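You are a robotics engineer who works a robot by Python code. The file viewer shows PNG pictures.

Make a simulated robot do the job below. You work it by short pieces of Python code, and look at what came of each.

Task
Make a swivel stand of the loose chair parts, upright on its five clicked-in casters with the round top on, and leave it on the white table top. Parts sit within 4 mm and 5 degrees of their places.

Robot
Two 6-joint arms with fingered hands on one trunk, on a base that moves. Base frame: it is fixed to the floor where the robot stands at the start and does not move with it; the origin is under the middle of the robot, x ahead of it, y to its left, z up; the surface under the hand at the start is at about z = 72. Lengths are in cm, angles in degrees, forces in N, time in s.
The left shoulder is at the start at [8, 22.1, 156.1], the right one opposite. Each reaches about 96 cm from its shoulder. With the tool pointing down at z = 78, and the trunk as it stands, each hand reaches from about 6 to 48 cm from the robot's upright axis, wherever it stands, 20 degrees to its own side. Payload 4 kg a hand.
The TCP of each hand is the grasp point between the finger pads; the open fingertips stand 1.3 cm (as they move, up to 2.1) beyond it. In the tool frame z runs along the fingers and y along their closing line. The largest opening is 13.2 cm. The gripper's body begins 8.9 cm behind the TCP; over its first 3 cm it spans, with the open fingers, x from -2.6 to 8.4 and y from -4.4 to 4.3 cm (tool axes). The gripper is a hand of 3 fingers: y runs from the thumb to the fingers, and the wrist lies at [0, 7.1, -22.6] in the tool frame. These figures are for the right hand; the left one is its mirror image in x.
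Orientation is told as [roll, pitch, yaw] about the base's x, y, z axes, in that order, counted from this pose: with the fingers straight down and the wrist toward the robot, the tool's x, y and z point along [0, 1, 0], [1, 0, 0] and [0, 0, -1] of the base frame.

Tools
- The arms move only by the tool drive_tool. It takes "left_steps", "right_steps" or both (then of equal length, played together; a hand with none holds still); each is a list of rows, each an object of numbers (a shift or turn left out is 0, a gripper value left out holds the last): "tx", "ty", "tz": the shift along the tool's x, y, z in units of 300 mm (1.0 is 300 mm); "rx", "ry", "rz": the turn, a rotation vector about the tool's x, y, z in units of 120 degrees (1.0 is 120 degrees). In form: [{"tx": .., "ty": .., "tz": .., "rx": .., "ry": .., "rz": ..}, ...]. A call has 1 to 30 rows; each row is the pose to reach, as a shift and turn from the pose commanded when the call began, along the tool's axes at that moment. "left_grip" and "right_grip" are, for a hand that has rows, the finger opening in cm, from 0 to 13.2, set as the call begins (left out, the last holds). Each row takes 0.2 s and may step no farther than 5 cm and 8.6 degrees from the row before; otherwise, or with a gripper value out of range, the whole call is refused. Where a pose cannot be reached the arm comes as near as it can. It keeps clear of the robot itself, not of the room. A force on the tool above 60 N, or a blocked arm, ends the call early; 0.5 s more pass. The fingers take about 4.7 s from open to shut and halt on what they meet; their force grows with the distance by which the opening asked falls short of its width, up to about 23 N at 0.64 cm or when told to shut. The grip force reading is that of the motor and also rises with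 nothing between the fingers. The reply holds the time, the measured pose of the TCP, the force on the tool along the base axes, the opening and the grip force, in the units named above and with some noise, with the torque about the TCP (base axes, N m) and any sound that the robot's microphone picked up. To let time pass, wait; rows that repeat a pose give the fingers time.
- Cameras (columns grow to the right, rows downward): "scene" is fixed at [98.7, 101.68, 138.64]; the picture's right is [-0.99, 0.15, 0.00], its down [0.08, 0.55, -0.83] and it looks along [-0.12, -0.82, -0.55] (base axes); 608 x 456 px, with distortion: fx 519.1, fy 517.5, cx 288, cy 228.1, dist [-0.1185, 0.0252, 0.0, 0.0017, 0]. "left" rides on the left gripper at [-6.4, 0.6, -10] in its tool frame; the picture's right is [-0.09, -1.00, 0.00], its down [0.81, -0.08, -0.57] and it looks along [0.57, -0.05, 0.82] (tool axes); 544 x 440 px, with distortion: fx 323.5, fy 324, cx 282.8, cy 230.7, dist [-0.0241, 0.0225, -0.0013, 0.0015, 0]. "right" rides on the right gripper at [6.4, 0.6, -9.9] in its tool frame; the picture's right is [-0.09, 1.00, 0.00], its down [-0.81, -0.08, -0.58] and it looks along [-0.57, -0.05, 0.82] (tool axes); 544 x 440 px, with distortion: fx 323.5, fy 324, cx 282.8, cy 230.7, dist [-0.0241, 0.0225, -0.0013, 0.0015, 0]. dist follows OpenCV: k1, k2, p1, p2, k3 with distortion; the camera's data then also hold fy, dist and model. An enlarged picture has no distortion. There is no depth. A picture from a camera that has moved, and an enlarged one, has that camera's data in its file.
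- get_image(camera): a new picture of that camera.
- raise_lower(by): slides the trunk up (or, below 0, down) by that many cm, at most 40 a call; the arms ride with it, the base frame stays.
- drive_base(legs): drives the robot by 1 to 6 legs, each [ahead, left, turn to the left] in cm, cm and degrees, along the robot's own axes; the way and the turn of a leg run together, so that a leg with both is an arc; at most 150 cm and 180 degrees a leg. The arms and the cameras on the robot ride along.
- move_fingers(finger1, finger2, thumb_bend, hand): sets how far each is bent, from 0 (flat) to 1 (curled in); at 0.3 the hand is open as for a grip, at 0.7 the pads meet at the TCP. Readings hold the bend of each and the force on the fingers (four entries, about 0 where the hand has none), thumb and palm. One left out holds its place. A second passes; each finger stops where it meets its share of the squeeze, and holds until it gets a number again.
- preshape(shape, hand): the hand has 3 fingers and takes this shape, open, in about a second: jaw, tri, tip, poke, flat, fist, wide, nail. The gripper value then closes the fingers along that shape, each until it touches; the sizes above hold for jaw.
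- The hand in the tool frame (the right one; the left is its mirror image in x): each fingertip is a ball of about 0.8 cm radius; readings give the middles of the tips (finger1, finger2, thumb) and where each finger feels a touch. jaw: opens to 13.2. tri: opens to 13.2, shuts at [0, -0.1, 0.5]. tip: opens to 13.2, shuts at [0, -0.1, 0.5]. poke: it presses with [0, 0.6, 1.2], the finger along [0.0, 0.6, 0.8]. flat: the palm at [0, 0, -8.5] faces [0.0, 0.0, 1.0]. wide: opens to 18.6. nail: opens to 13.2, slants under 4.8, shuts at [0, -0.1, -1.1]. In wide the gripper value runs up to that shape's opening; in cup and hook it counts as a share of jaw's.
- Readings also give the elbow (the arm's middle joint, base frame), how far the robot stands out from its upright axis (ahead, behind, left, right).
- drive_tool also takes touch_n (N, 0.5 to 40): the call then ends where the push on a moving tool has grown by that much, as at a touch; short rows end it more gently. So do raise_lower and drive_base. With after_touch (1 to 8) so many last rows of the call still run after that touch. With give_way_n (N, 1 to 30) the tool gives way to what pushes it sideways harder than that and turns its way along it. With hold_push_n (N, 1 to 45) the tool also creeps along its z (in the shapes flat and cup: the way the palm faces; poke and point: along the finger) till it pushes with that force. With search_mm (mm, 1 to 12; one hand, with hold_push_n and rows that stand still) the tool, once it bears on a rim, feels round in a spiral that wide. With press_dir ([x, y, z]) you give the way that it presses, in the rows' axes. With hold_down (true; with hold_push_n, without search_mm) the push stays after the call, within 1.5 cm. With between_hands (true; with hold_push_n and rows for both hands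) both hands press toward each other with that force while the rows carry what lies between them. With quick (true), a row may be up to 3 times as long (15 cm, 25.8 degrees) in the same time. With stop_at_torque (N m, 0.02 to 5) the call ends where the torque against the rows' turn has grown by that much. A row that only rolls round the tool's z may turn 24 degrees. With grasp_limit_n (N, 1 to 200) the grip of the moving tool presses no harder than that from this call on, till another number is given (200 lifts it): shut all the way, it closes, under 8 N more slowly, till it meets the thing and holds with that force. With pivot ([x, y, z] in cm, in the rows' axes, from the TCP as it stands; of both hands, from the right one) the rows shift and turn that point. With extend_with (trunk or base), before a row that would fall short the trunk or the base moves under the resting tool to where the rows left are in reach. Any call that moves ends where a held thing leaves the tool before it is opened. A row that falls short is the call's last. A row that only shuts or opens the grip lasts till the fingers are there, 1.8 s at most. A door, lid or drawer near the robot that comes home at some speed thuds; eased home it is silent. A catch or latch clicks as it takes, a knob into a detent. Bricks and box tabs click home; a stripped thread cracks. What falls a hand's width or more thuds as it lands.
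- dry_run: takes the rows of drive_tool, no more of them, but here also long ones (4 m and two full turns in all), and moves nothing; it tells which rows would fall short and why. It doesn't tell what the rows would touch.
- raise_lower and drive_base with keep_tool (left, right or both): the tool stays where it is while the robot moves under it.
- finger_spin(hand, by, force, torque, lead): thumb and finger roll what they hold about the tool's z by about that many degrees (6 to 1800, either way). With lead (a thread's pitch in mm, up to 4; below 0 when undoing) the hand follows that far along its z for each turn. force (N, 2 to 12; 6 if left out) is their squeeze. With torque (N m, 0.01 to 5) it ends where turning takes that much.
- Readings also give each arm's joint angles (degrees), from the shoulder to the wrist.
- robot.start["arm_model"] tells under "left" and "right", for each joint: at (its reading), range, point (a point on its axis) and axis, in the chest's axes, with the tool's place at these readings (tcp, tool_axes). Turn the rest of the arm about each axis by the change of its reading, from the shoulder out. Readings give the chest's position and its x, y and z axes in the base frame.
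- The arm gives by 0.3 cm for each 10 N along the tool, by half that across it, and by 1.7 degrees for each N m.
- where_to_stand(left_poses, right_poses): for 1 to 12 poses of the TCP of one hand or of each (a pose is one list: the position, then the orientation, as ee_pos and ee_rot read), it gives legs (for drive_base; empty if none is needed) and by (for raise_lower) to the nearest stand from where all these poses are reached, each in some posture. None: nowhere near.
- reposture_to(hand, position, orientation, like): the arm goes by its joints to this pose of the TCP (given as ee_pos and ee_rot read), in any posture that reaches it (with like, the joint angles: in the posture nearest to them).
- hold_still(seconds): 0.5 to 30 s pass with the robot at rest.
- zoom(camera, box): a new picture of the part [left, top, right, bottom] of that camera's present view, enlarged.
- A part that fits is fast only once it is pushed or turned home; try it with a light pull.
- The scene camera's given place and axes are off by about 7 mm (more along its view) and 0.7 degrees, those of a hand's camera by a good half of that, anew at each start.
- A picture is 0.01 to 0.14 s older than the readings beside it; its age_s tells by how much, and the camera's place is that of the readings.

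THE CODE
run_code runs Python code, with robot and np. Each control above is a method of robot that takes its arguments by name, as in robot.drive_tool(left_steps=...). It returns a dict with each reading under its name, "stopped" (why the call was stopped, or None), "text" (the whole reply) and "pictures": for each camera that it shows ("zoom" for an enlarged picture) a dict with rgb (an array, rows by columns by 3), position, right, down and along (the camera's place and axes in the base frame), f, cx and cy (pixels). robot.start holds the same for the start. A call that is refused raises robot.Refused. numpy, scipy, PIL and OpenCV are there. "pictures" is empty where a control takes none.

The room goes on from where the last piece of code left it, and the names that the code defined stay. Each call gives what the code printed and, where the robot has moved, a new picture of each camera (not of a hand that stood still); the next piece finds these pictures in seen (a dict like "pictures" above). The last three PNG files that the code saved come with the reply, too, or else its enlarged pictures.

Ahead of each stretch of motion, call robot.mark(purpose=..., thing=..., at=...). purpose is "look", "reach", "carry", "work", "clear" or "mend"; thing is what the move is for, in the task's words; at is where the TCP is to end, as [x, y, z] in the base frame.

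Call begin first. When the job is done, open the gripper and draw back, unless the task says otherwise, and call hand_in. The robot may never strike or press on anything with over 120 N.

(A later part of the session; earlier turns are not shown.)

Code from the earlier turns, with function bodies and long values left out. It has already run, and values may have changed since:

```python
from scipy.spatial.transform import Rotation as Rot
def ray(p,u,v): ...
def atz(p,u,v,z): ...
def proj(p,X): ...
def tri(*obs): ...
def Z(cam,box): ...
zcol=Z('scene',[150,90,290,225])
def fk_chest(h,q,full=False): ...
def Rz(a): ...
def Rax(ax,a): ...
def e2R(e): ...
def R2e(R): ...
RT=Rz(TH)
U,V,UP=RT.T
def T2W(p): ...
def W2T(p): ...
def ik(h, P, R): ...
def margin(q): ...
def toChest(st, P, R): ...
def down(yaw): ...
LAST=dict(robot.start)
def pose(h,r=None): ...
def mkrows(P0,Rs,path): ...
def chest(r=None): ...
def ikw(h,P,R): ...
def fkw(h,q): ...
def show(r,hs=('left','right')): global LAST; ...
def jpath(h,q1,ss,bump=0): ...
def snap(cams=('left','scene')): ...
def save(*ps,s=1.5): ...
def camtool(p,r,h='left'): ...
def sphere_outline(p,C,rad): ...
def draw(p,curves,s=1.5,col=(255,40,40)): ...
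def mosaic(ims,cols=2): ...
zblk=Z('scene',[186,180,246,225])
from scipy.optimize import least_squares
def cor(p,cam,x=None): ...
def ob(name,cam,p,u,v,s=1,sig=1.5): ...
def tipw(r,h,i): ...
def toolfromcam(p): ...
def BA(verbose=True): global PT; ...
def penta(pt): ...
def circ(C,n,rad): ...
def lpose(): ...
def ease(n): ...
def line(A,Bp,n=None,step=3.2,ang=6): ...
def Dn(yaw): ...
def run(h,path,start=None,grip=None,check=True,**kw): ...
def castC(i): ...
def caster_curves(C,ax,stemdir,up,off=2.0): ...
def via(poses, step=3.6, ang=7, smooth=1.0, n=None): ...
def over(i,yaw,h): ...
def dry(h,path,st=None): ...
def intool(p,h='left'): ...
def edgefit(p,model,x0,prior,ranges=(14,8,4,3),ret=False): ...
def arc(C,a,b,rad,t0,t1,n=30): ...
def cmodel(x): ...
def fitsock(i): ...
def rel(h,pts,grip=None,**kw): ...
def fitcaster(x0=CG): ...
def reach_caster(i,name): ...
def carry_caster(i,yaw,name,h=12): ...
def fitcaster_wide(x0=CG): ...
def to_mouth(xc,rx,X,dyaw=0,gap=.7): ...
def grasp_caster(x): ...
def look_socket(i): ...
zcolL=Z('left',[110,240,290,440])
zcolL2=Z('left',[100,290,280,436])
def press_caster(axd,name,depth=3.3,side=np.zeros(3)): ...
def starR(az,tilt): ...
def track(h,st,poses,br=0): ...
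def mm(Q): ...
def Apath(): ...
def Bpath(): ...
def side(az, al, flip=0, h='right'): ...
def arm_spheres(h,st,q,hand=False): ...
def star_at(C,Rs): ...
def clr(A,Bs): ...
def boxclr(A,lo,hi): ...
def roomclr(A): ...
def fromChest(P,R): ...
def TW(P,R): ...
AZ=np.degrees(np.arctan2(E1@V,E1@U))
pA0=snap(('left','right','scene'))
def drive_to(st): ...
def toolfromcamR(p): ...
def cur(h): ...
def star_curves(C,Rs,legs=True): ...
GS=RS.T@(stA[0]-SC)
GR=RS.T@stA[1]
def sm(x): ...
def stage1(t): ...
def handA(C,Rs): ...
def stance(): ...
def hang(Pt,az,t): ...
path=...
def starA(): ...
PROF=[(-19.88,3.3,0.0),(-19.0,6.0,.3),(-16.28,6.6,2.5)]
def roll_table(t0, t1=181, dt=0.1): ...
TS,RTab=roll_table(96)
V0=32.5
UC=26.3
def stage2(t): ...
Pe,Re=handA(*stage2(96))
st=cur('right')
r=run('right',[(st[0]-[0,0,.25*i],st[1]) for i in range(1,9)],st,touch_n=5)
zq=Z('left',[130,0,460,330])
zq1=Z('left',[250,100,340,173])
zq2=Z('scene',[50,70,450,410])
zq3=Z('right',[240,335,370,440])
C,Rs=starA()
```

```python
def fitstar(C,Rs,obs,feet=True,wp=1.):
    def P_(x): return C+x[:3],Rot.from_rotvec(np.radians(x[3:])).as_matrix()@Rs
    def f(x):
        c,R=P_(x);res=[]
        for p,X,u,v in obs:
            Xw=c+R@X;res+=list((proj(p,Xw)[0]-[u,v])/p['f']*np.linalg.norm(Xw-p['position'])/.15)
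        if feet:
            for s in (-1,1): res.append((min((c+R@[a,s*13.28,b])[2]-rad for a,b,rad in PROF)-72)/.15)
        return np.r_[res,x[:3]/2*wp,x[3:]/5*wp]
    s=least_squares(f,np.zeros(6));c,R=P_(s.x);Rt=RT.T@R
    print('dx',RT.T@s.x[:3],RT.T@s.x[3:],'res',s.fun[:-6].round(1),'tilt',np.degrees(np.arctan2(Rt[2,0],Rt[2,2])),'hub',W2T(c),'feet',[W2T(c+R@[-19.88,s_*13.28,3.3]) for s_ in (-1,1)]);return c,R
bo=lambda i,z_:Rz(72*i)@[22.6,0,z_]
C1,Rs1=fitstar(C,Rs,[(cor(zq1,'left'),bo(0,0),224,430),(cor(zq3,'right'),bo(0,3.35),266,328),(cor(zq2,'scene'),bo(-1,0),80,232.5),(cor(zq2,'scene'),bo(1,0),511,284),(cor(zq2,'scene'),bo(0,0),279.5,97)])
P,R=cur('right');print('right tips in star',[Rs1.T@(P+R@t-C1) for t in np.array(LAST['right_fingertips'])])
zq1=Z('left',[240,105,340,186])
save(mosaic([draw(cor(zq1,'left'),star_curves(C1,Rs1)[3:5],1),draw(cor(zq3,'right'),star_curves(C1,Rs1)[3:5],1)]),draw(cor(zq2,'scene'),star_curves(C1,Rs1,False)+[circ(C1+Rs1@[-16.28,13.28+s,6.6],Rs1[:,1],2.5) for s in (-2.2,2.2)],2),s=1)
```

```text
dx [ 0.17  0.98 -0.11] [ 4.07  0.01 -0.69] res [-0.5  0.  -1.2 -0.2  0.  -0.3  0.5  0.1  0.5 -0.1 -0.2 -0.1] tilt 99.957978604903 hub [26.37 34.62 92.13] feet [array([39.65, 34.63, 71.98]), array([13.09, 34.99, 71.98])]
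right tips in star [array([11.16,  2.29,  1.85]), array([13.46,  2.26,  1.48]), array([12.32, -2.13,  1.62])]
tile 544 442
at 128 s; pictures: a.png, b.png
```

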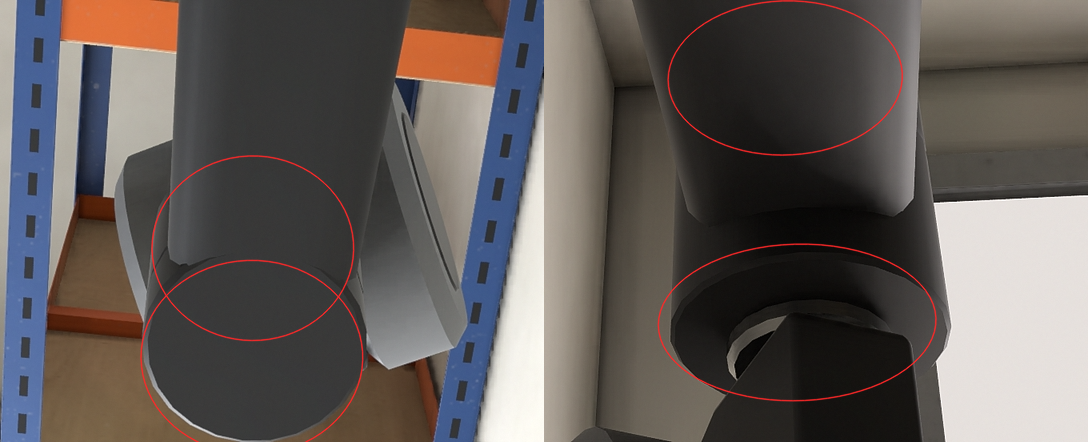

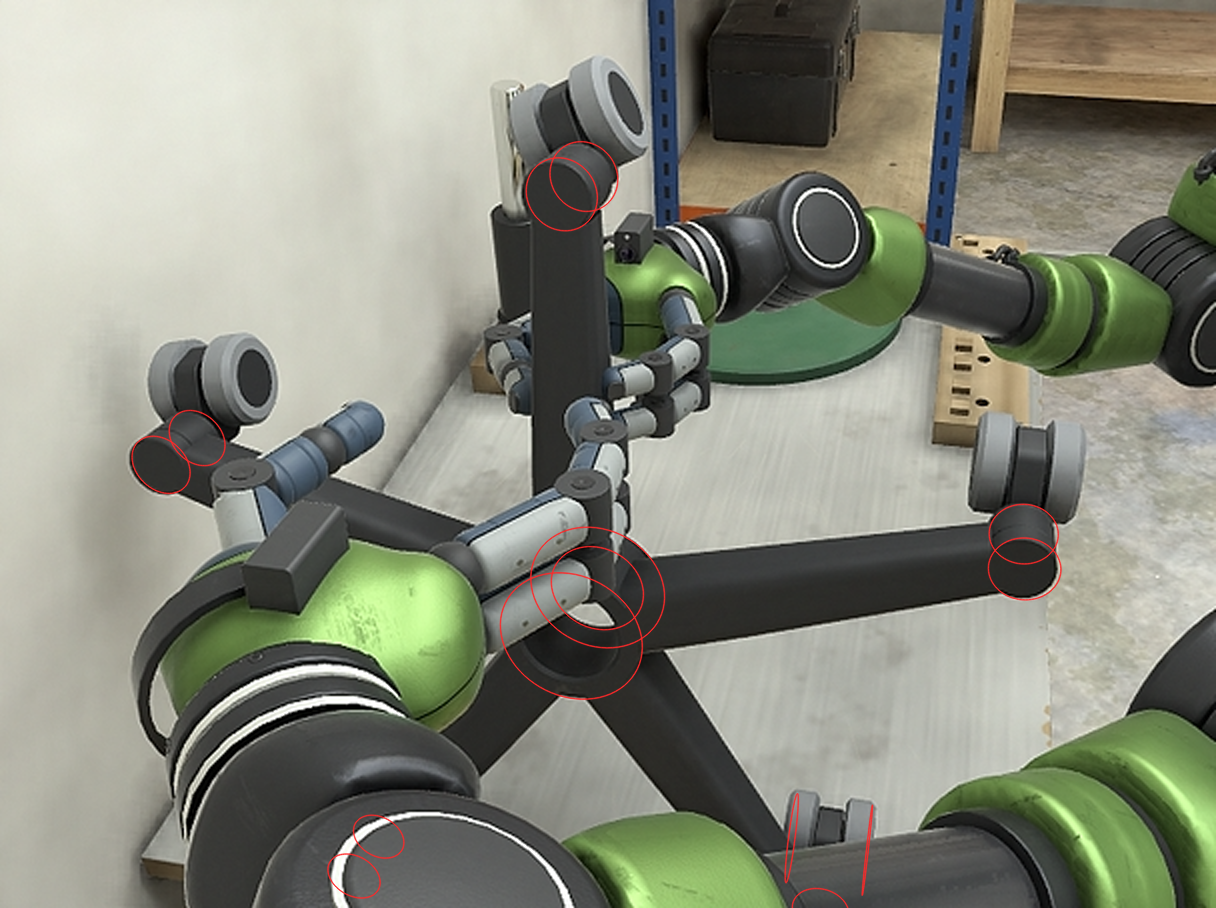

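```python
GB=C1+Rs1@[18,0,1.15]
robot.mark(purpose='reach',thing='star base',at=GB.tolist())
st=cur('left');r=run('left',via([st,(GB-Rs1[:,2]*6,Rs1),(GB,Rs1)],n=7),st,grip=6.2);print(W2T(GB),R2e(Rs1))
zq1=Z('left',[170,180,400,366])
def bossfit(zz,h,C,Rs):
    p=cor(zz,h);m=lambda x:[arc(x,Rs[:,1],Rs[:,0],1.58,-15,195,50)]
    x,e=edgefit(p,m,C+Rs@bo(0,0),[.6,.6,.6],(30,18,10,5,3));print('boss off (star axes)',Rs.T@(x-C)-bo(0,0),e);return draw(p,m(x)+star_curves(C,Rs)[5:7],1.5)
save(bossfit(zq1,'left',C1,Rs1),s=1)
```

```text
t 130.3 stopped None base [33.15, 40.24, -12.2] chest [33.92, 40.07, 125.12]
left [97.14, 47.44, 109.88] [80.4, -0.2, 160.2] T [ 26.13  30.37 109.88] F [0.4, 0.9, 0.1] M [0.0, 0.02, 0.02] w 6.16 gf 0.0 ff [0.0, 0.0, 0.1, 0.1, 0.1, 0.0] q [23.8, 33.1, 0.0, 95.2, 78.6, -87.7, -147.3]
   right_touch : [[1.16, 1.57, 0.37], [-1.04, 1.48, 0.5], [0.0, -1.7, 0.38]]
   left joints allow a turn about the tool's z of : [20.0, -50.0]
[ 26.31  30.38 109.66] [ 80.04  -0.01 160.23]
boss off (star axes) [-0.18 -0.14 -0.06] 0.3895330557363053
at 130 s; pictures: scene, left, a.png
```

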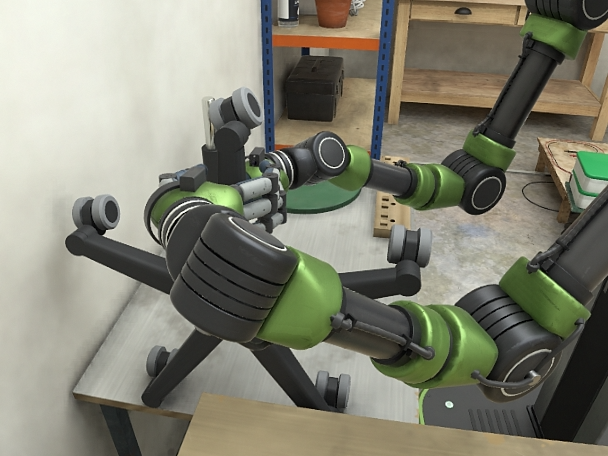

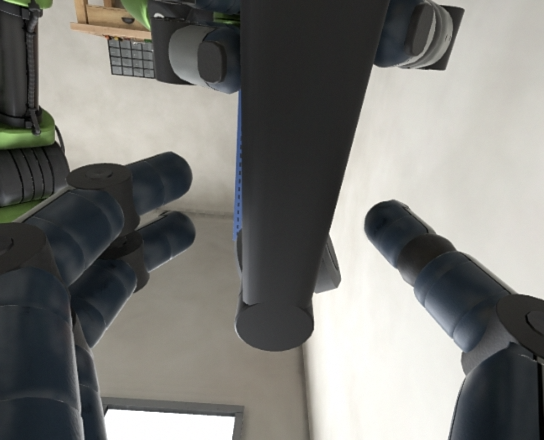

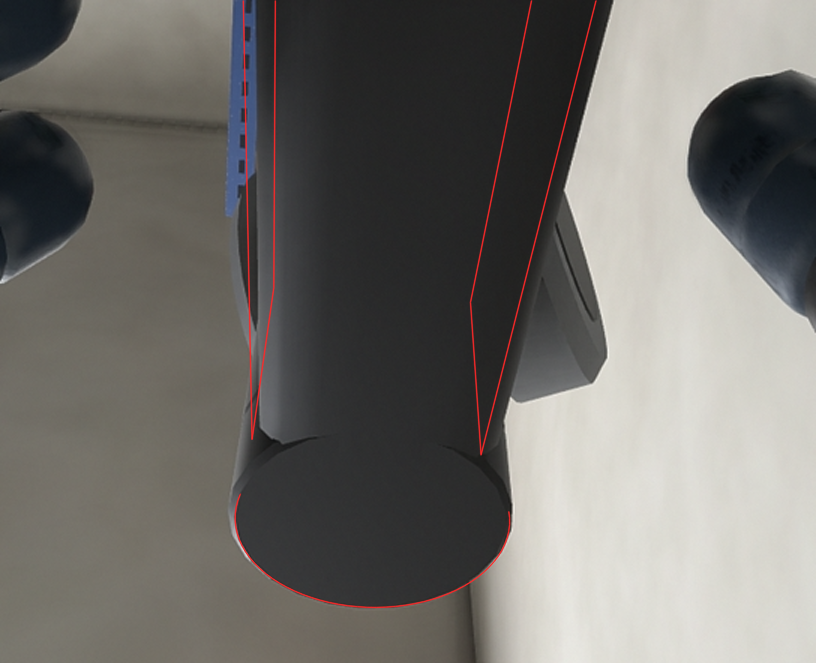

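```python
r=rel('left',[(0,-.28,0)]*10,grip=0,grasp_limit_n=200);print(r['left_fingertips'],r['right_force'])
pc=cor(zcol,'scene')
COL=atz(cor(zblk,'scene'),318,190,74.85);print('hole',W2T(COL))
print('block corner',tri((cor(zblk,'scene'),446,299),(cor(pA0['right'],'right'),229,231)))
def col_curves(Cb,ax=UP): return [circ(Cb+ax*h_,ax,rad) for h_,rad in [(0,2.5),(2.85,2.5),(5.3,2.85),(5.9,2.85),(15.6,2.5),(15.6,1.4),(26.8,1.4)]]
COL[2]=72
save(mosaic([draw(pc,col_curves(COL),1),draw(cor(zcolL,'left'),col_curves(COL)[:5],1),draw(cor(zcolL2,'left'),col_curves(COL)[:4],1),draw(cor(zblk,'scene'),col_curves(COL),1)]),s=1)
```

```text
t 132.3 stopped None base [33.15, 40.24, -12.2] chest [33.93, 40.07, 125.12]
left [97.53, 47.11, 109.87] [80.4, -0.2, 160.2] T [ 26.6   30.19 109.87] F [0.2, -0.6, -0.5] M [0.03, 0.0, -0.06] w 2.54 gf 22.8 ff [11.3, 10.4, 0.0, 0.0, 21.6, 0.0] q [23.5, 33.4, 0.0, 94.7, 78.5, -87.6, -147.5]
   left_mean force : [-0.43, -0.19, 0.01]
   left_touch : [[-1.24, 1.62, 0.43], [1.09, 1.55, 0.51], [0.02, -1.31, 0.22]]
   right_mean force : [1.04, -0.47, -12.74]
   right_touch : [[1.24, 1.63, 0.42], [-1.13, 1.68, 0.55], [0.06, -1.7, 0.4]]
   left joints allow a turn about the tool's z of : [20.0, -50.0]
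[[-1.25, 2.0, 0.46], [1.25, 2.04, 0.49], [-0.01, -1.9, 0.3]] [0.8, 0.5, -12.7]
hole [ 46.81 -20.41  74.85]
block corner (array([97.41, -1.58, 75.04]), [np.float64(0.029427442981699255), np.float64(0.029427442981662215)])
tile 608 454
at 132 s; pictures: scene, left, a.png
```

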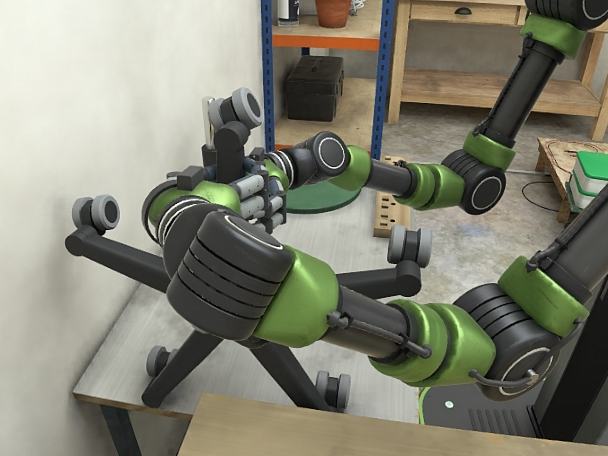

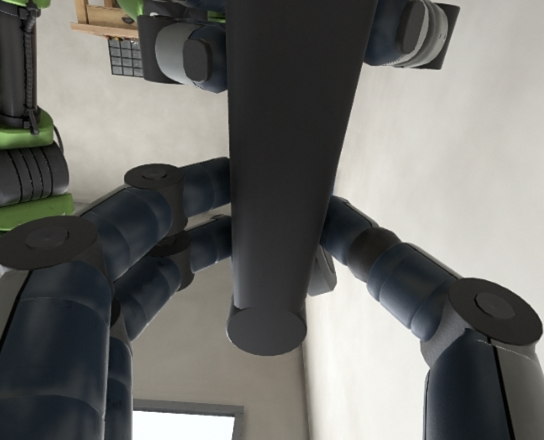

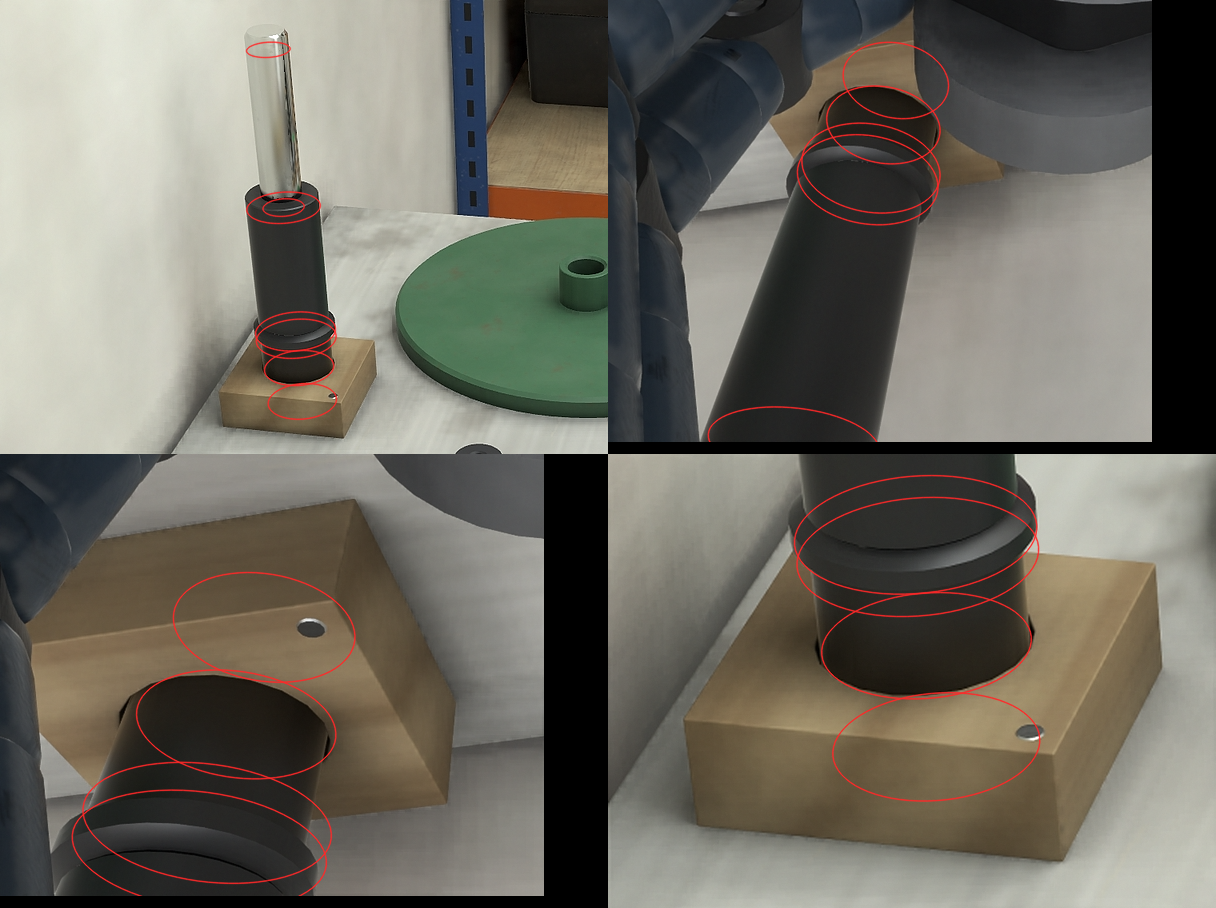

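```python
COL=T2W([46.95,-20.3,72]);RC=RT@side(15,35);GC=COL+[0,0,23]-RC[:,2]*.45
st=cur('right');pre=(GC-RC[:,2]*9,RC)
path=[st]*3+via([st,(st[0]-st[1][:,2]*9,st[1]),(T2W([31,-6,102]),RT@side(55,20,-70)),pre],n=27)
Q=track('right',stance(),[(W2T(P),RT.T@R) for P,R in path]);S_=star_at(W2T(C1),RT.T@Rs1)
for (P,R),q in list(zip(path,Q))[::3]: a_=arm_spheres('right',stance(),q);print(W2T(P).round(),q.round(),round(clr(a_,S_),1),round(roomclr(a_),1))
print(max(np.degrees(Rot.from_matrix(a[1].T@b[1]).magnitude()) for a,b in zip(path,path[1:])),dry('right',path,st))
```

```text
[ 26.  31. 104.] [ -26.   18.    0.   96.   41.  -25. -123.] 6.7 11.5
[ 26.  28. 104.] [ -24.   16.    0.   98.   44.  -27. -125.] 8.5 11.3
[ 26.  20. 103.] [ -16.   10.    0.  105.   50.  -33. -125.] 15.4 10.7
[ 27.  15. 103.] [-12.   5.   0. 113.  35. -40. -91.] 20.2 11.1
[ 29.   8. 103.] [ -6.   1.   0. 121.  27. -56. -61.] 24.7 12.1
[ 30.   1. 102.] [  1.   2.   0. 127.  29. -80. -35.] 28.9 12.7
[ 31.  -6. 102.] [  11.    9.    0.  127.   38. -103.  -10.] 33.1 11.8
[ 34. -12. 101.] [  17.   13.    0.  123.   49. -106.   17.] 36.2 11.1
[ 36. -17. 101.] [  21.   18.    0.  117.   57. -105.   40.] 37.7 11.0
[ 38. -20. 101.] [  25.   23.    0.  111.   62. -102.   58.] 38.7 11.8
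10.31251322245562 right hand would fall short: row 27, 28, 29, 30 (row 27: joint 6 at its end (1 is at the shoulder); short by 0.8 cm and 167.0 degrees; another posture
at 132 s; pictures: scene
```

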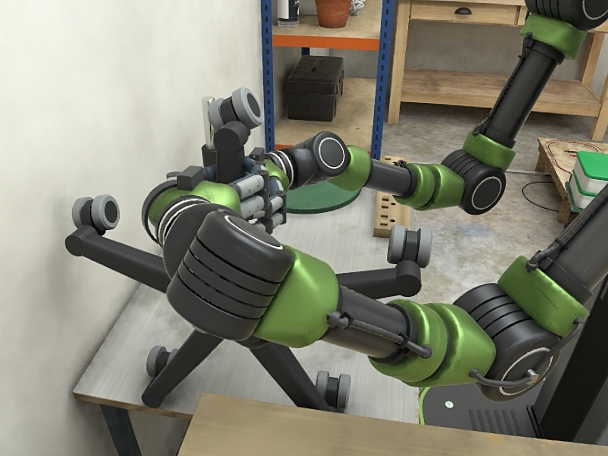

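```python
def mkrows(P0,Rs,path):
    rows=[];pw=np.zeros(3)
    for P,R in path:
        t=Rs.T@(np.array(P)-P0)/30;w=np.degrees(Rot.from_matrix(Rs.T@R).as_rotvec());n_=np.linalg.norm(w)
        if n_>90:
            w2=w*(n_-360)/n_
            if np.linalg.norm(w2-pw)<np.linalg.norm(w-pw): w=w2
        pw=w;w=w/120
        rows.append(dict(tx=float(t[0]),ty=float(t[1]),tz=float(t[2]),rx=float(w[0]),ry=float(w[1]),rz=float(w[2])))
    return rows
RC=RT@side(45,35,180);GC=COL+[0,0,23]-RC[:,2]*.42;pre=(GC-RC[:,2]*8,RC)
path=[st]*4+via([st,(st[0]-st[1][:,2]*10,st[1]),(T2W([34,-20,101]),RT@side(52,28,180)),pre],n=21)
Q=track('right',stance(),[(W2T(P),RT.T@R) for P,R in path])
for (P,R),q in list(zip(path,Q))[::3]: a_=arm_spheres('right',stance(),q);print(W2T(P).round(),q.round(),round(clr(a_,S_),1),round(roomclr(a_),1),round(min(np.linalg.norm((P+R@t-COL)[:2]) for t in ([0,5,.5],[0,-5,.5])),1))
robot.mark(purpose='clear',thing='star base',at=pre[0].tolist())
r=run('right',path,st,grip=6.5);show(r,('left',))
zq1=Z('left',[170,180,400,366]);save(bossfit(zq1,'left',C1,Rs1),s=1)
```

```text
[ 26.  31. 104.] [ -26.   18.    0.   96.   41.  -25. -123.] 6.7 11.5 53.7
[ 26.  31. 104.] [ -26.   18.    0.   96.   41.  -25. -123.] 6.7 11.5 53.7
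[ 26.  24. 103.] [ -19.   13.    0.  102.   51.  -31. -130.] 12.0 10.8 47.5
[ 27.  15. 103.] [  -9.    7.    0.  107.   62.  -31. -139.] 20.5 10.4 38.0
[ 29.   4. 102.] [   2.    1.    0.  109.   79.  -29. -152.] 30.1 9.6 26.5
[ 32.  -8. 102.] [  15.   -0.    0.  106.   98.  -28. -166.] 38.9 8.9 15.2
[ 34. -18. 101.] [  25.    2.    0.   99.  114.  -29. -178.] 39.2 7.8 8.9
[ 38. -23.  95.] [  26.    9.    0.   77.  143.  -35. -207.] 38.9 2.1 7.2
[ 42. -25.  90.] [  25.   19.    0.   53.  158.  -47. -223.] 38.8 -3.2 8.2
Traceback (most recent call last):
  File "code54", line 17, in <module>
    r=run('right',path,st,grip=6.5);show(r,('left',))
  File "code17", line 20, in run
    if 'every row' not in t: raise RuntimeError(t)
                             ^^^^^^^^^^^^^^^^^^^^^
RuntimeError: right hand would fall short: row 19, 20, 21, 22, 23, 24, 25 (row 19: joint 6 at its end (1 is at the shoulder); short by 2.3 cm and 3.0 degrees; another posture of the arm reaches the last pose; with extend_with the robot looks for a place from which the rows are in reach)
right fingertips at the last pose, as now bent (base frame): [[94.4, -7.8, 89.2], [93.1, -8.5, 91.1], [95.6, -12.0, 90.1]]
at 132 s; pictures: scene
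```

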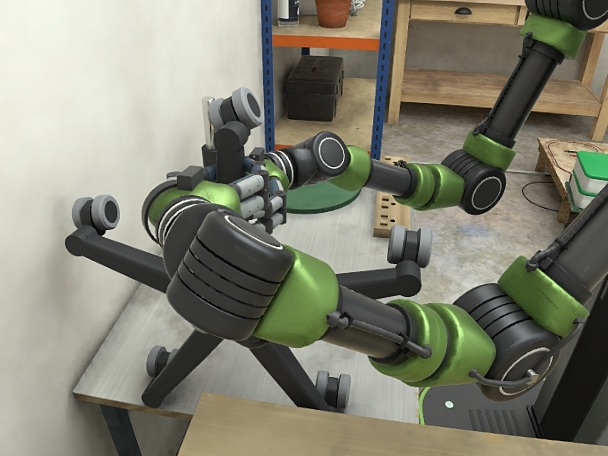

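```python
RC=RT@side(45,-35,180);print(RT.T@RC);GC=COL+[0,0,23]-RC[:,2]*.42;pre=(GC-RC[:,2]*8,RC)
path=[st]*4+via([st,(st[0]-st[1][:,2]*10,st[1]),(T2W([33,-21,101]),RT@side(52,-28,180)),pre],n=21)
Q=track('right',stance(),[(W2T(P),RT.T@R) for P,R in path])
for (P,R),q in list(zip(path,Q))[::2]: a_=arm_spheres('right',stance(),q);print(W2T(P).round(),q.round(),round(clr(a_,S_),1),round(roomclr(a_),1),round(min(np.linalg.norm((P+R@t-COL)[:2]) for t in ([0,5,.5],[0,-5,.5],[0,-6.7,-4])),1))
print(dry('right',path,st))
aR=arm_spheres('right',stance(),Q[-1]);aR=np.r_[aR,[[*W2T(pre[0]+RC@t),4.5] for t in ([0,0,-12],[0,3,-4],[0,-3,-4],[5,0,-10])]]
for t in (135,150,165,180):
    C,Rs=stage2(t);C=C+2.3*V;q=ikw('left',C+Rs@[18.4,0,1.1],Rs)[0];print(t,clr(aR,star_at(W2T(C),RT.T@Rs)),clr(aR,arm_spheres('left',stance(),q)))
print(track('right',stance(),[(np.array(p),side(az,-35,180)) for p,az in [((46.9,-20.3,95),45),((46.9,-20.3,105),45),((26,11,107),60),((26,11,98),60),((26,11,107),80)]]).round())
```

```text
[[-0.41 -0.71  0.58]
 [-0.41  0.71  0.58]
 [-0.82 -0.   -0.57]]
[ 26.  31. 104.] [ -26.   18.    0.   96.   41.  -25. -123.] 6.7 11.5 48.9
[ 26.  31. 104.] [ -26.   18.    0.   96.   41.  -25. -123.] 6.7 11.5 48.9
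[ 26.  29. 104.] [ -24.   17.    0.   98.   43.  -27. -125.] 8.0 11.3 47.3
[ 26.  24. 103.] [ -20.   14.    0.  102.   50.  -30. -130.] 11.7 10.8 43.1
[ 27.  19. 103.] [ -13.   10.    0.  107.   52.  -36. -132.] 16.5 10.7 37.5
[ 28.  12. 103.] [  -6.    7.    0.  114.   45.  -43. -127.] 21.6 11.1 30.8
[ 29.   5. 102.] [   2.    6.    0.  119.   41.  -51. -124.] 27.3 11.6 23.7
[ 30.  -2. 102.] [  10.    6.    0.  123.   37.  -59. -125.] 33.0 11.9 17.2
[ 31.  -9. 102.] [  18.    8.    0.  124.   34.  -65. -126.] 37.7 11.9 12.5
[ 32. -16. 101.] [  24.   11.    0.  124.   31.  -70. -128.] 38.5 11.4 10.5
[ 34. -21. 101.] [  28.   15.    0.  121.   27.  -72. -130.] 39.2 11.0 9.4
[ 39. -24. 100.] [  26.   21.    0.  113.   21.  -71. -129.] 39.1 11.4 7.7
[ 42. -25. 100.] [  25.   25.    0.  106.   17.  -69. -128.] 39.1 12.4 8.2
every row is in reach
135 20.186940251271572 32.75400582131923
150 15.419036379215786 27.7156611591114
165 16.92792308262267 20.810637635267245
180 21.787724658897485 11.341051258199393
[[  18.   26.    0.   96.   11.  -58. -125.]
 [  18.   34.    0.  101.   10.  -72. -122.]
 [ -21.   20.    0.  132.  -12.  -89. -108.]
 [ -21.    9.    0.  127.  -13.  -73. -104.]
 [ -11.   23.    0.  126.   14.  -86. -122.]]
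at 132 s; pictures: scene
```

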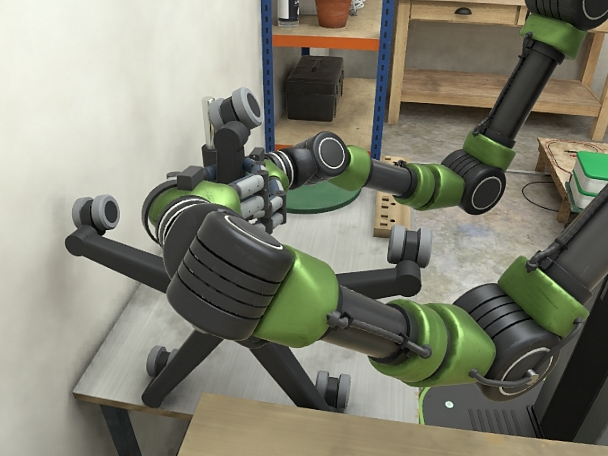

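```python
robot.mark(purpose='clear',thing='star base',at=pre[0].tolist())
r=run('right',path,st,grip=6.5);show(r,('left',))
zq1=Z('left',[170,180,400,366]);save(bossfit(zq1,'left',C1,Rs1),s=1)
```

```text
t 139.6 stopped None base [33.15, 40.24, -12.2] chest [33.88, 39.87, 125.08]
right [94.21, -10.26, 99.64] [-55.5, 0.1, 116.3] T [ 42.14 -25.14  99.64] F [0.1, -0.4, 0.2] M [0.02, -0.03, 0.0] w 6.43 gf 0.1 ff [0.1, 0.1, 0.1, 0.0, 0.1, 0.0] q [25.6, 24.7, 0.0, 107.1, 17.7, -69.5, -128.4]
   left_touch : [[-1.17, 1.56, 0.5], [1.06, 1.51, 0.47], [-0.02, -1.34, 0.31]]
   right joints allow a turn about the tool's z of : [70.0, -30.0]
t 139.6 stopped None base [33.15, 40.24, -12.2] chest [33.88, 39.87, 125.08]
left [97.35, 47.12, 110.02] [80.2, -0.1, 160.0] T [ 26.43  30.14 110.02] F [0.6, -0.5, 0.2] M [0.05, 0.0, -0.03] w 2.49 gf 23.0 ff [11.3, 10.7, 0.0, 0.0, 22.4, 0.1] q [23.5, 33.4, 0.0, 94.5, 78.5, -87.6, -147.7]
   left_touch : [[-1.17, 1.56, 0.5], [1.06, 1.51, 0.47], [-0.02, -1.34, 0.31]]
   right joints allow a turn about the tool's z of : [70.0, -30.0]
boss off (star axes) [-0.1  -0.07 -0.01] 0.2746510896070742
at 140 s; pictures: scene, right, a.png
```

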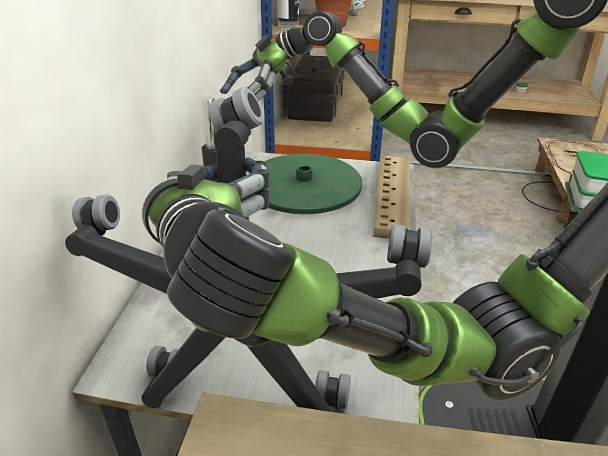

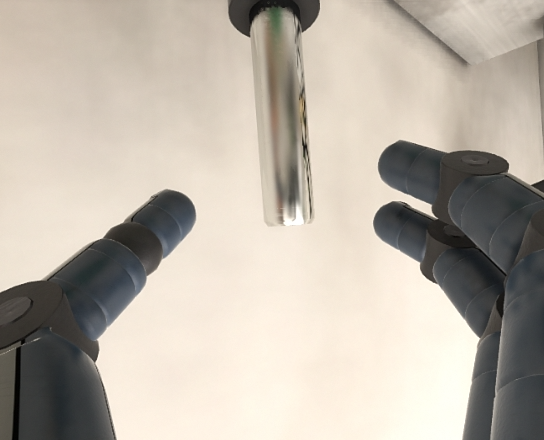

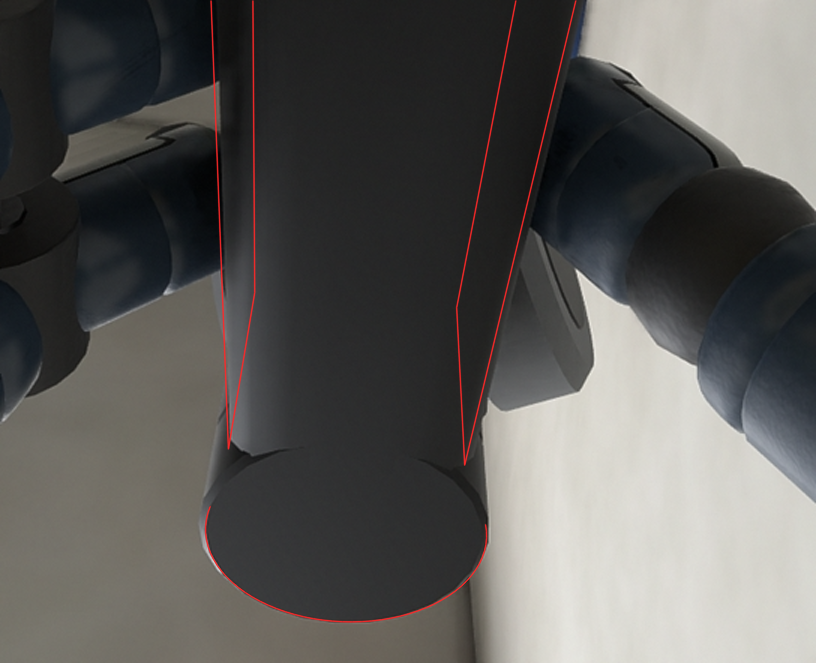

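```python
stB=cur('left');GSB=Rs1.T@(stB[0]-C1);GRB=Rs1.T@stB[1];print(GSB)
axB=Rs1[:,1].copy();axB[2]=0;axB/=np.linalg.norm(axB);dirB=np.cross(axB,UP)
def stage2b(t):
    d=[np.interp(t,TS,RTab[:,i])-np.interp(100,TS,RTab[:,i]) for i in (0,1)]
    return C1+dirB*d[0]+UP*d[1],Rax(-axB,t-100)@Rs1
def handB(t,bias=0): C,Rs=stage2b(t);return C+Rs@(GSB+[bias,0,0]),Rs@GRB
print(RT.T@dirB,[W2T(handB(t)[0]) for t in (100,130,180)],RT.T@stage2b(180)[1])
assert abs(W2T(handB(180)[0])[1]+7)<2 and stage2b(180)[1][2,2]<-.99
robot.mark(purpose='carry',thing='star base',at=handB(180)[0].tolist())
r=run('left',[handB(100+30*s,.2*min(1,3*s)) for s in ease(11)],stB);print(r['left_fingertips'])
zq1=Z('left',[170,180,400,366]);zq2=Z('scene',[50,70,450,410])
save(bossfit(zq1,'left',*stage2b(130)),draw(cor(zq2,'scene'),star_curves(*stage2b(130),False),2),s=1)
```

```text
[18.26 -0.13  1.34]
[0.01 1.   0.  ] [array([ 26.43,  30.14, 109.89]), array([ 26.18,  11.42, 104.33]), array([25.93, -7.15, 79.75])] [[-0.01 -1.   -0.  ]
 [-1.    0.01 -0.  ]
 [ 0.    0.   -1.  ]]
t 142.3 stopped None base [33.15, 40.24, -12.2] chest [33.89, 39.9, 125.07]
left [90.97, 29.2, 104.2] [49.6, -0.4, 160.1] T [ 26.23  11.12 104.2 ] F [0.2, 1.0, -2.8] M [0.08, 0.01, -0.05] w 2.48 gf 23.2 ff [11.4, 10.2, 0.0, 0.1, 21.3, 0.0] q [-3.2, 29.4, 0.0, 112.8, 39.4, -91.7, -145.2]
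   left_touch : [[-1.18, 1.62, 0.49], [1.06, 1.54, 0.52], [-0.01, -1.25, 0.26]]
   left joints allow a turn about the tool's z of : [20.0, -40.0]
[[-1.25, 2.0, 0.46], [1.14, 2.0, 0.51], [-0.01, -1.9, 0.3]]
boss off (star axes) [-1.63  0.04 -0.62] 0.710923017199592
at 142 s; pictures: scene, left, a.png, b.png
```

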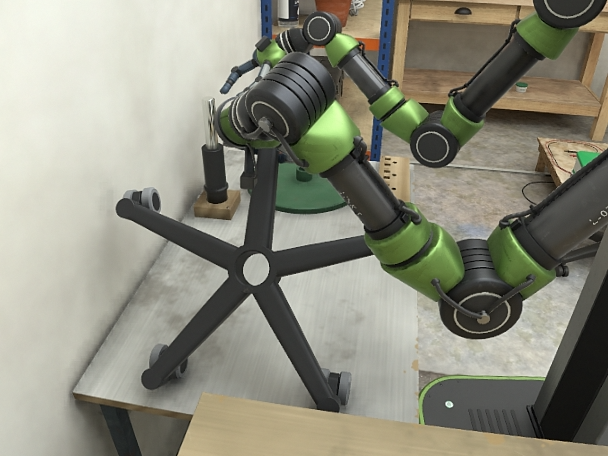

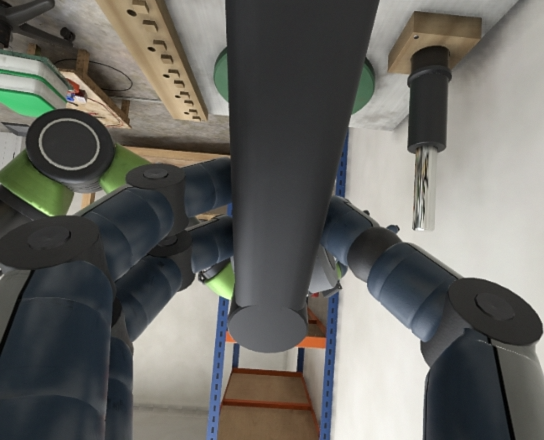

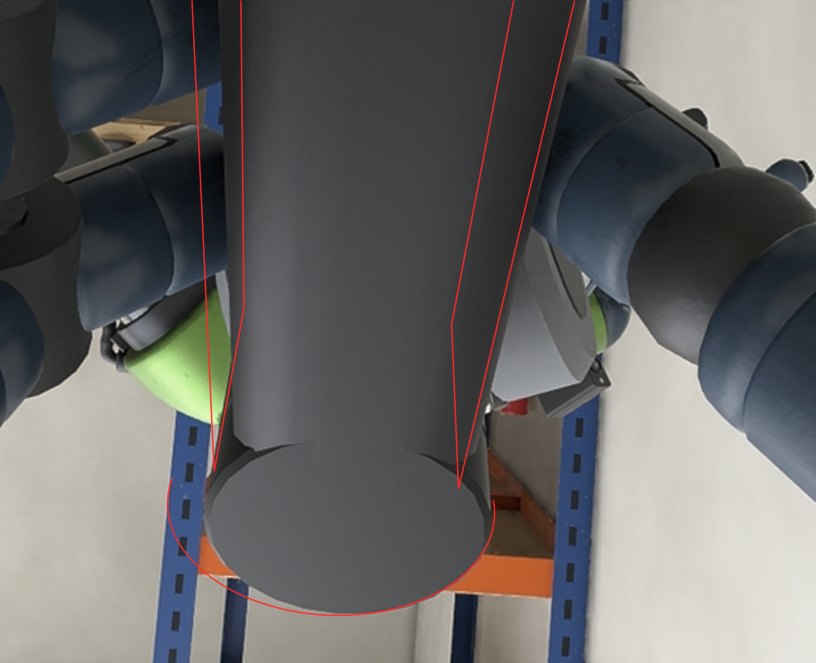

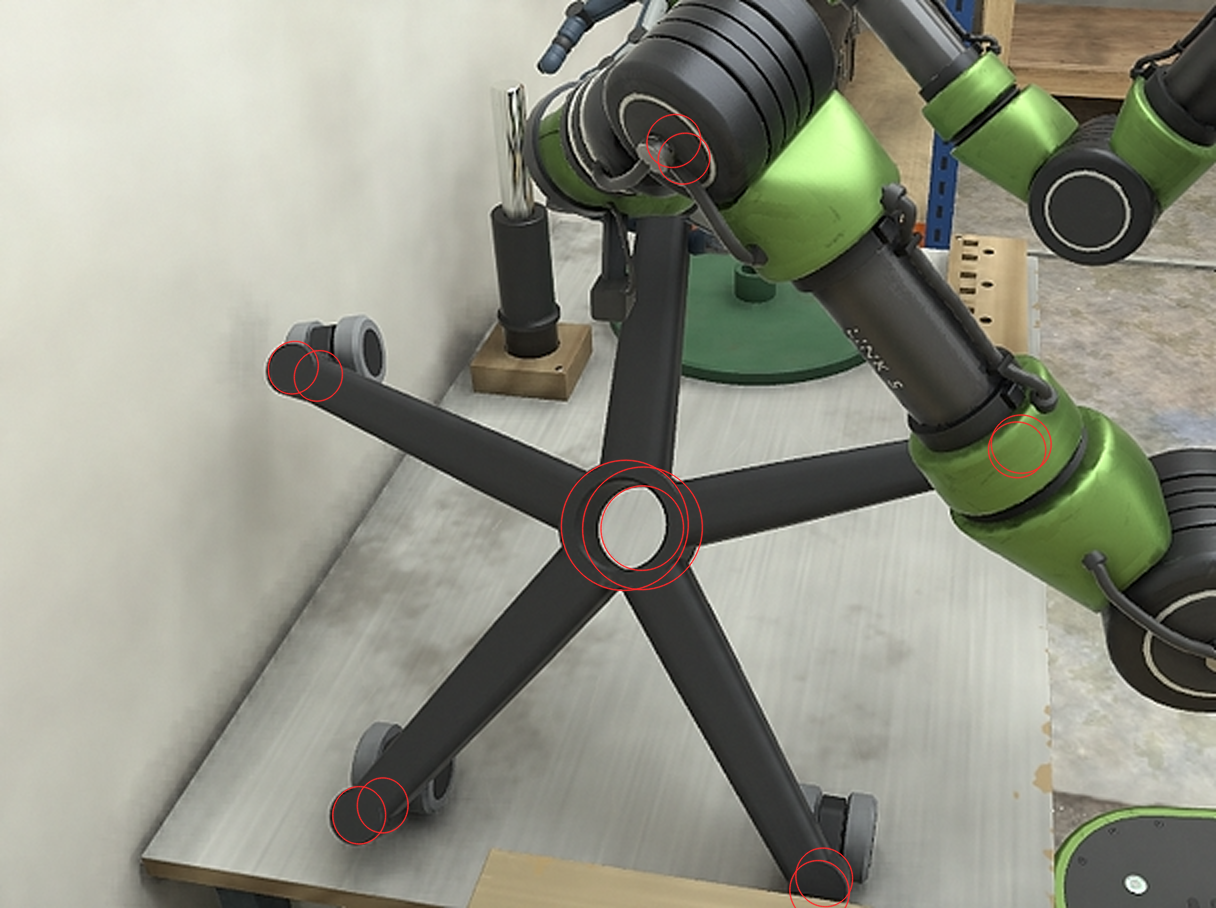

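```python
st=cur('left')
r=run('left',[handB(130.3+47.9*s,.4) for s in ease(15)],st)
st=cur('left')
r=run('left',line(st,(handB(180,.4)[0]-[0,0,.35],handB(180)[1]),n=6),st);print(r['left_fingertips'])
zq2=Z('scene',[50,70,450,410])
save(draw(cor(zq2,'scene'),star_curves(*stage2b(180),False),2),s=1)
```

```text
t 145.7 stopped None base [33.15, 40.24, -12.2] chest [33.83, 39.56, 125.23]
left [84.7, 11.84, 81.13] [2.0, 0.0, 160.4] T [25.95 -7.34 81.13] F [0.8, 1.7, -2.5] M [0.06, 0.02, -0.01] w 2.51 gf 23.4 ff [10.6, 10.2, 0.1, 0.1, 21.1, 0.1] q [-42.2, 29.8, 0.0, 82.3, -20.4, -77.3, -146.4]
   left_touch : [[-1.19, 1.56, 0.51], [1.19, 1.5, 0.53], [0.05, -1.38, 0.23]]
   left joints allow a turn about the tool's z of : [20.0, -80.0]
t 147.2 stopped None base [33.15, 40.24, -12.2] chest [33.75, 39.8, 125.25]
left [84.69, 11.62, 79.81] [0.3, -0.2, 160.4] T [26.02 -7.55 79.81] F [1.4, 2.4, 1.9] M [0.08, 0.02, -0.01] w 2.51 gf 23.3 ff [11.2, 10.7, 0.0, 0.0, 21.7, 0.0] q [-42.9, 30.5, 0.0, 79.0, -22.2, -76.0, -145.6]
   left_touch : [[-1.21, 1.61, 0.5], [1.07, 1.51, 0.51], [-0.07, -1.3, 0.35]]
   left joints allow a turn about the tool's z of : [20.0, -90.0]
[[-1.25, 2.0, 0.46], [1.14, 2.0, 0.51], [-0.03, -1.89, 0.31]]
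at 147 s; pictures: scene, left, a.png
```

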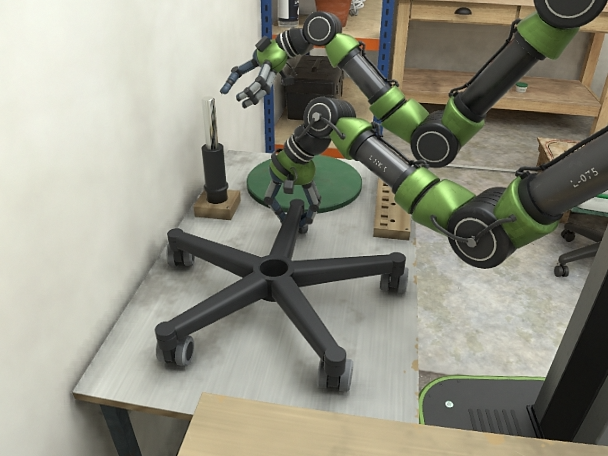

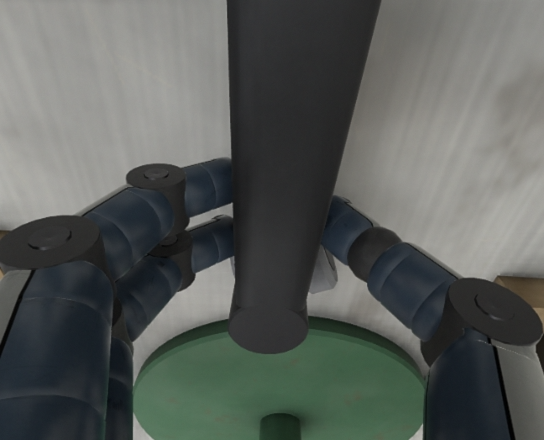

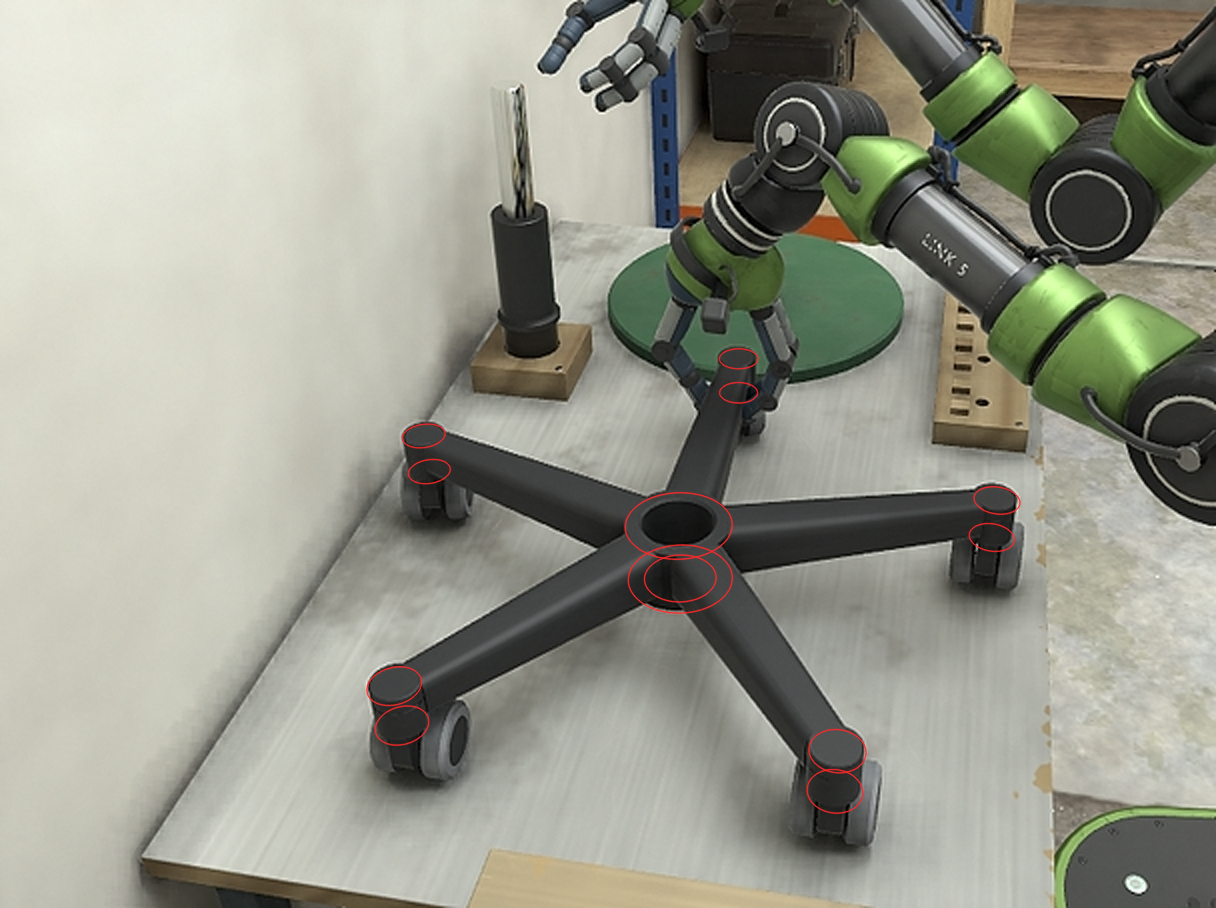

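```python
zh1=Z('scene',[245,247,305,292]);ph=cor(zh1,'scene')
m=lambda x:[arc(np.r_[x[:2],81.1],U,V,x[2],0,355,60),arc(np.r_[x[:2],81.1-x[4]],U,V,x[3],200,340,30)]
C2,Rs2=stage2b(180);xh,e=edgefit(ph,m,[*C2[:2],3.6,2.55,.25],[1,1,.1,.05,.1],(14,8,5,3));print(W2T(np.r_[xh[:2],81.1]),xh,e,W2T(C2))
HUB=np.r_[xh[:2],81.1]
save(mosaic([draw(ph,m(xh),1),zh1]),s=1)
SU=star_at(W2T(HUB),RT.T@Rs2);SU[:,3]=np.where(SU[:,3]>4.5,3.8,SU[:,3])
BOSS=W2T(PT['boss']);HT=W2T(HUB)
def top_path(a0,a1,sg,al=50,zf=104,mid=(24,-28)):
    o=[(BOSS+[0,0,-1.1],side(a0,-al,180)),(BOSS+[0,0,8],side(a0,-al,180))]
    for s in np.linspace(0,1,13)[1:]:
        o.append((np.array([BOSS[0]+(mid[0]-BOSS[0])*s,BOSS[1]+(mid[1]-BOSS[1])*s,85+(zf-85)*np.sqrt(s)]),side(a0+(a1-a0)*s*.5,-al,180+sg*180*s)))
    for s in (.25,.5,.75,1): o.append((np.array([mid[0]+(HT[0]-mid[0])*s,mid[1]+(HT[1]-mid[1])*s,112-5*s**3]),side(a0+(a1-a0)*(.5+.5*s),-al,0)))
    o.append((np.array([HT[0],HT[1],101.3]),side(a1,-al,0)));return o
s0=stance();print(s0);res=[]
for cz in (125,132,140):
  st_=(*s0[:3],cz)
  for a0 in (-20,0,20,40,60):
    for a1 in (0,15,30,45,60,90,105):
      for sg in (1,-1):
        tp=top_path(a0,a1,sg);Q=track('right',st_,tp)
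        if mm(Q)<0: continue
        res.append((cz,a0,a1,sg,mm(Q),min(clr(arm_spheres('right',st_,q),SU) for q in Q),min(roomclr(arm_spheres('right',st_,q)) for q in Q)))
res=np.array(res);print(res[np.argsort(-res[:,5])][:40].round(1))
```

```text
[26.13 10.9  81.1 ] [90.8  29.03  3.7   2.54  0.15] 0.09475483032444493 [26.05 11.12 81.08]
tile 608 454
(np.float64(-31.32332667878678), np.float64(2.5088056469172977), np.float64(7.023803753974774), np.float64(125.25))
[[140.    0.   30.    1.    1.4   1.9   3. ]
 [140.  -20.   30.    1.   12.6   1.9   3. ]
 [132.    0.   30.    1.    1.6   1.8   2.7]
 [132.  -20.   30.    1.   12.8   1.8   2.7]
 [125.  -20.   30.    1.    5.5   1.8   2.6]
 [140.  -20.   45.    1.    1.8   0.2   2.9]
 [132.  -20.   45.    1.    8.   -0.5   2.6]
 [125.  -20.   45.    1.    4.3  -0.9   2.5]
 [140.  -20.   15.    1.   16.2  -1.3   3.4]
 [140.    0.   15.    1.    7.3  -1.3   3.4]
 [132.  -20.   15.    1.   15.9  -1.5   3.1]
 [132.    0.   15.    1.    5.7  -1.5   3.1]
 [125.  -20.   15.    1.    6.   -1.6   2.9]
 [125.    0.   15.    1.    0.4  -1.6   2.9]
 [140.    0.    0.    1.    0.1  -2.9   3.9]
 [140.  -20.    0.    1.    0.1  -2.9   3.9]
 [140.   20.    0.    1.    0.1  -2.9   3.9]
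 [132.  -20.    0.    1.    3.2  -3.    3.7]
 [132.    0.    0.    1.    3.2  -3.    3.7]
 [125.  -20.    0.    1.    6.5  -3.2   3.5]
 [125.    0.    0.    1.    1.9  -3.2   3.5]
 [132.  -20.   60.    1.    2.5  -3.8   2.5]
 [125.  -20.   60.    1.    2.   -4.1   2.5]]
at 147 s; pictures: a.png
```

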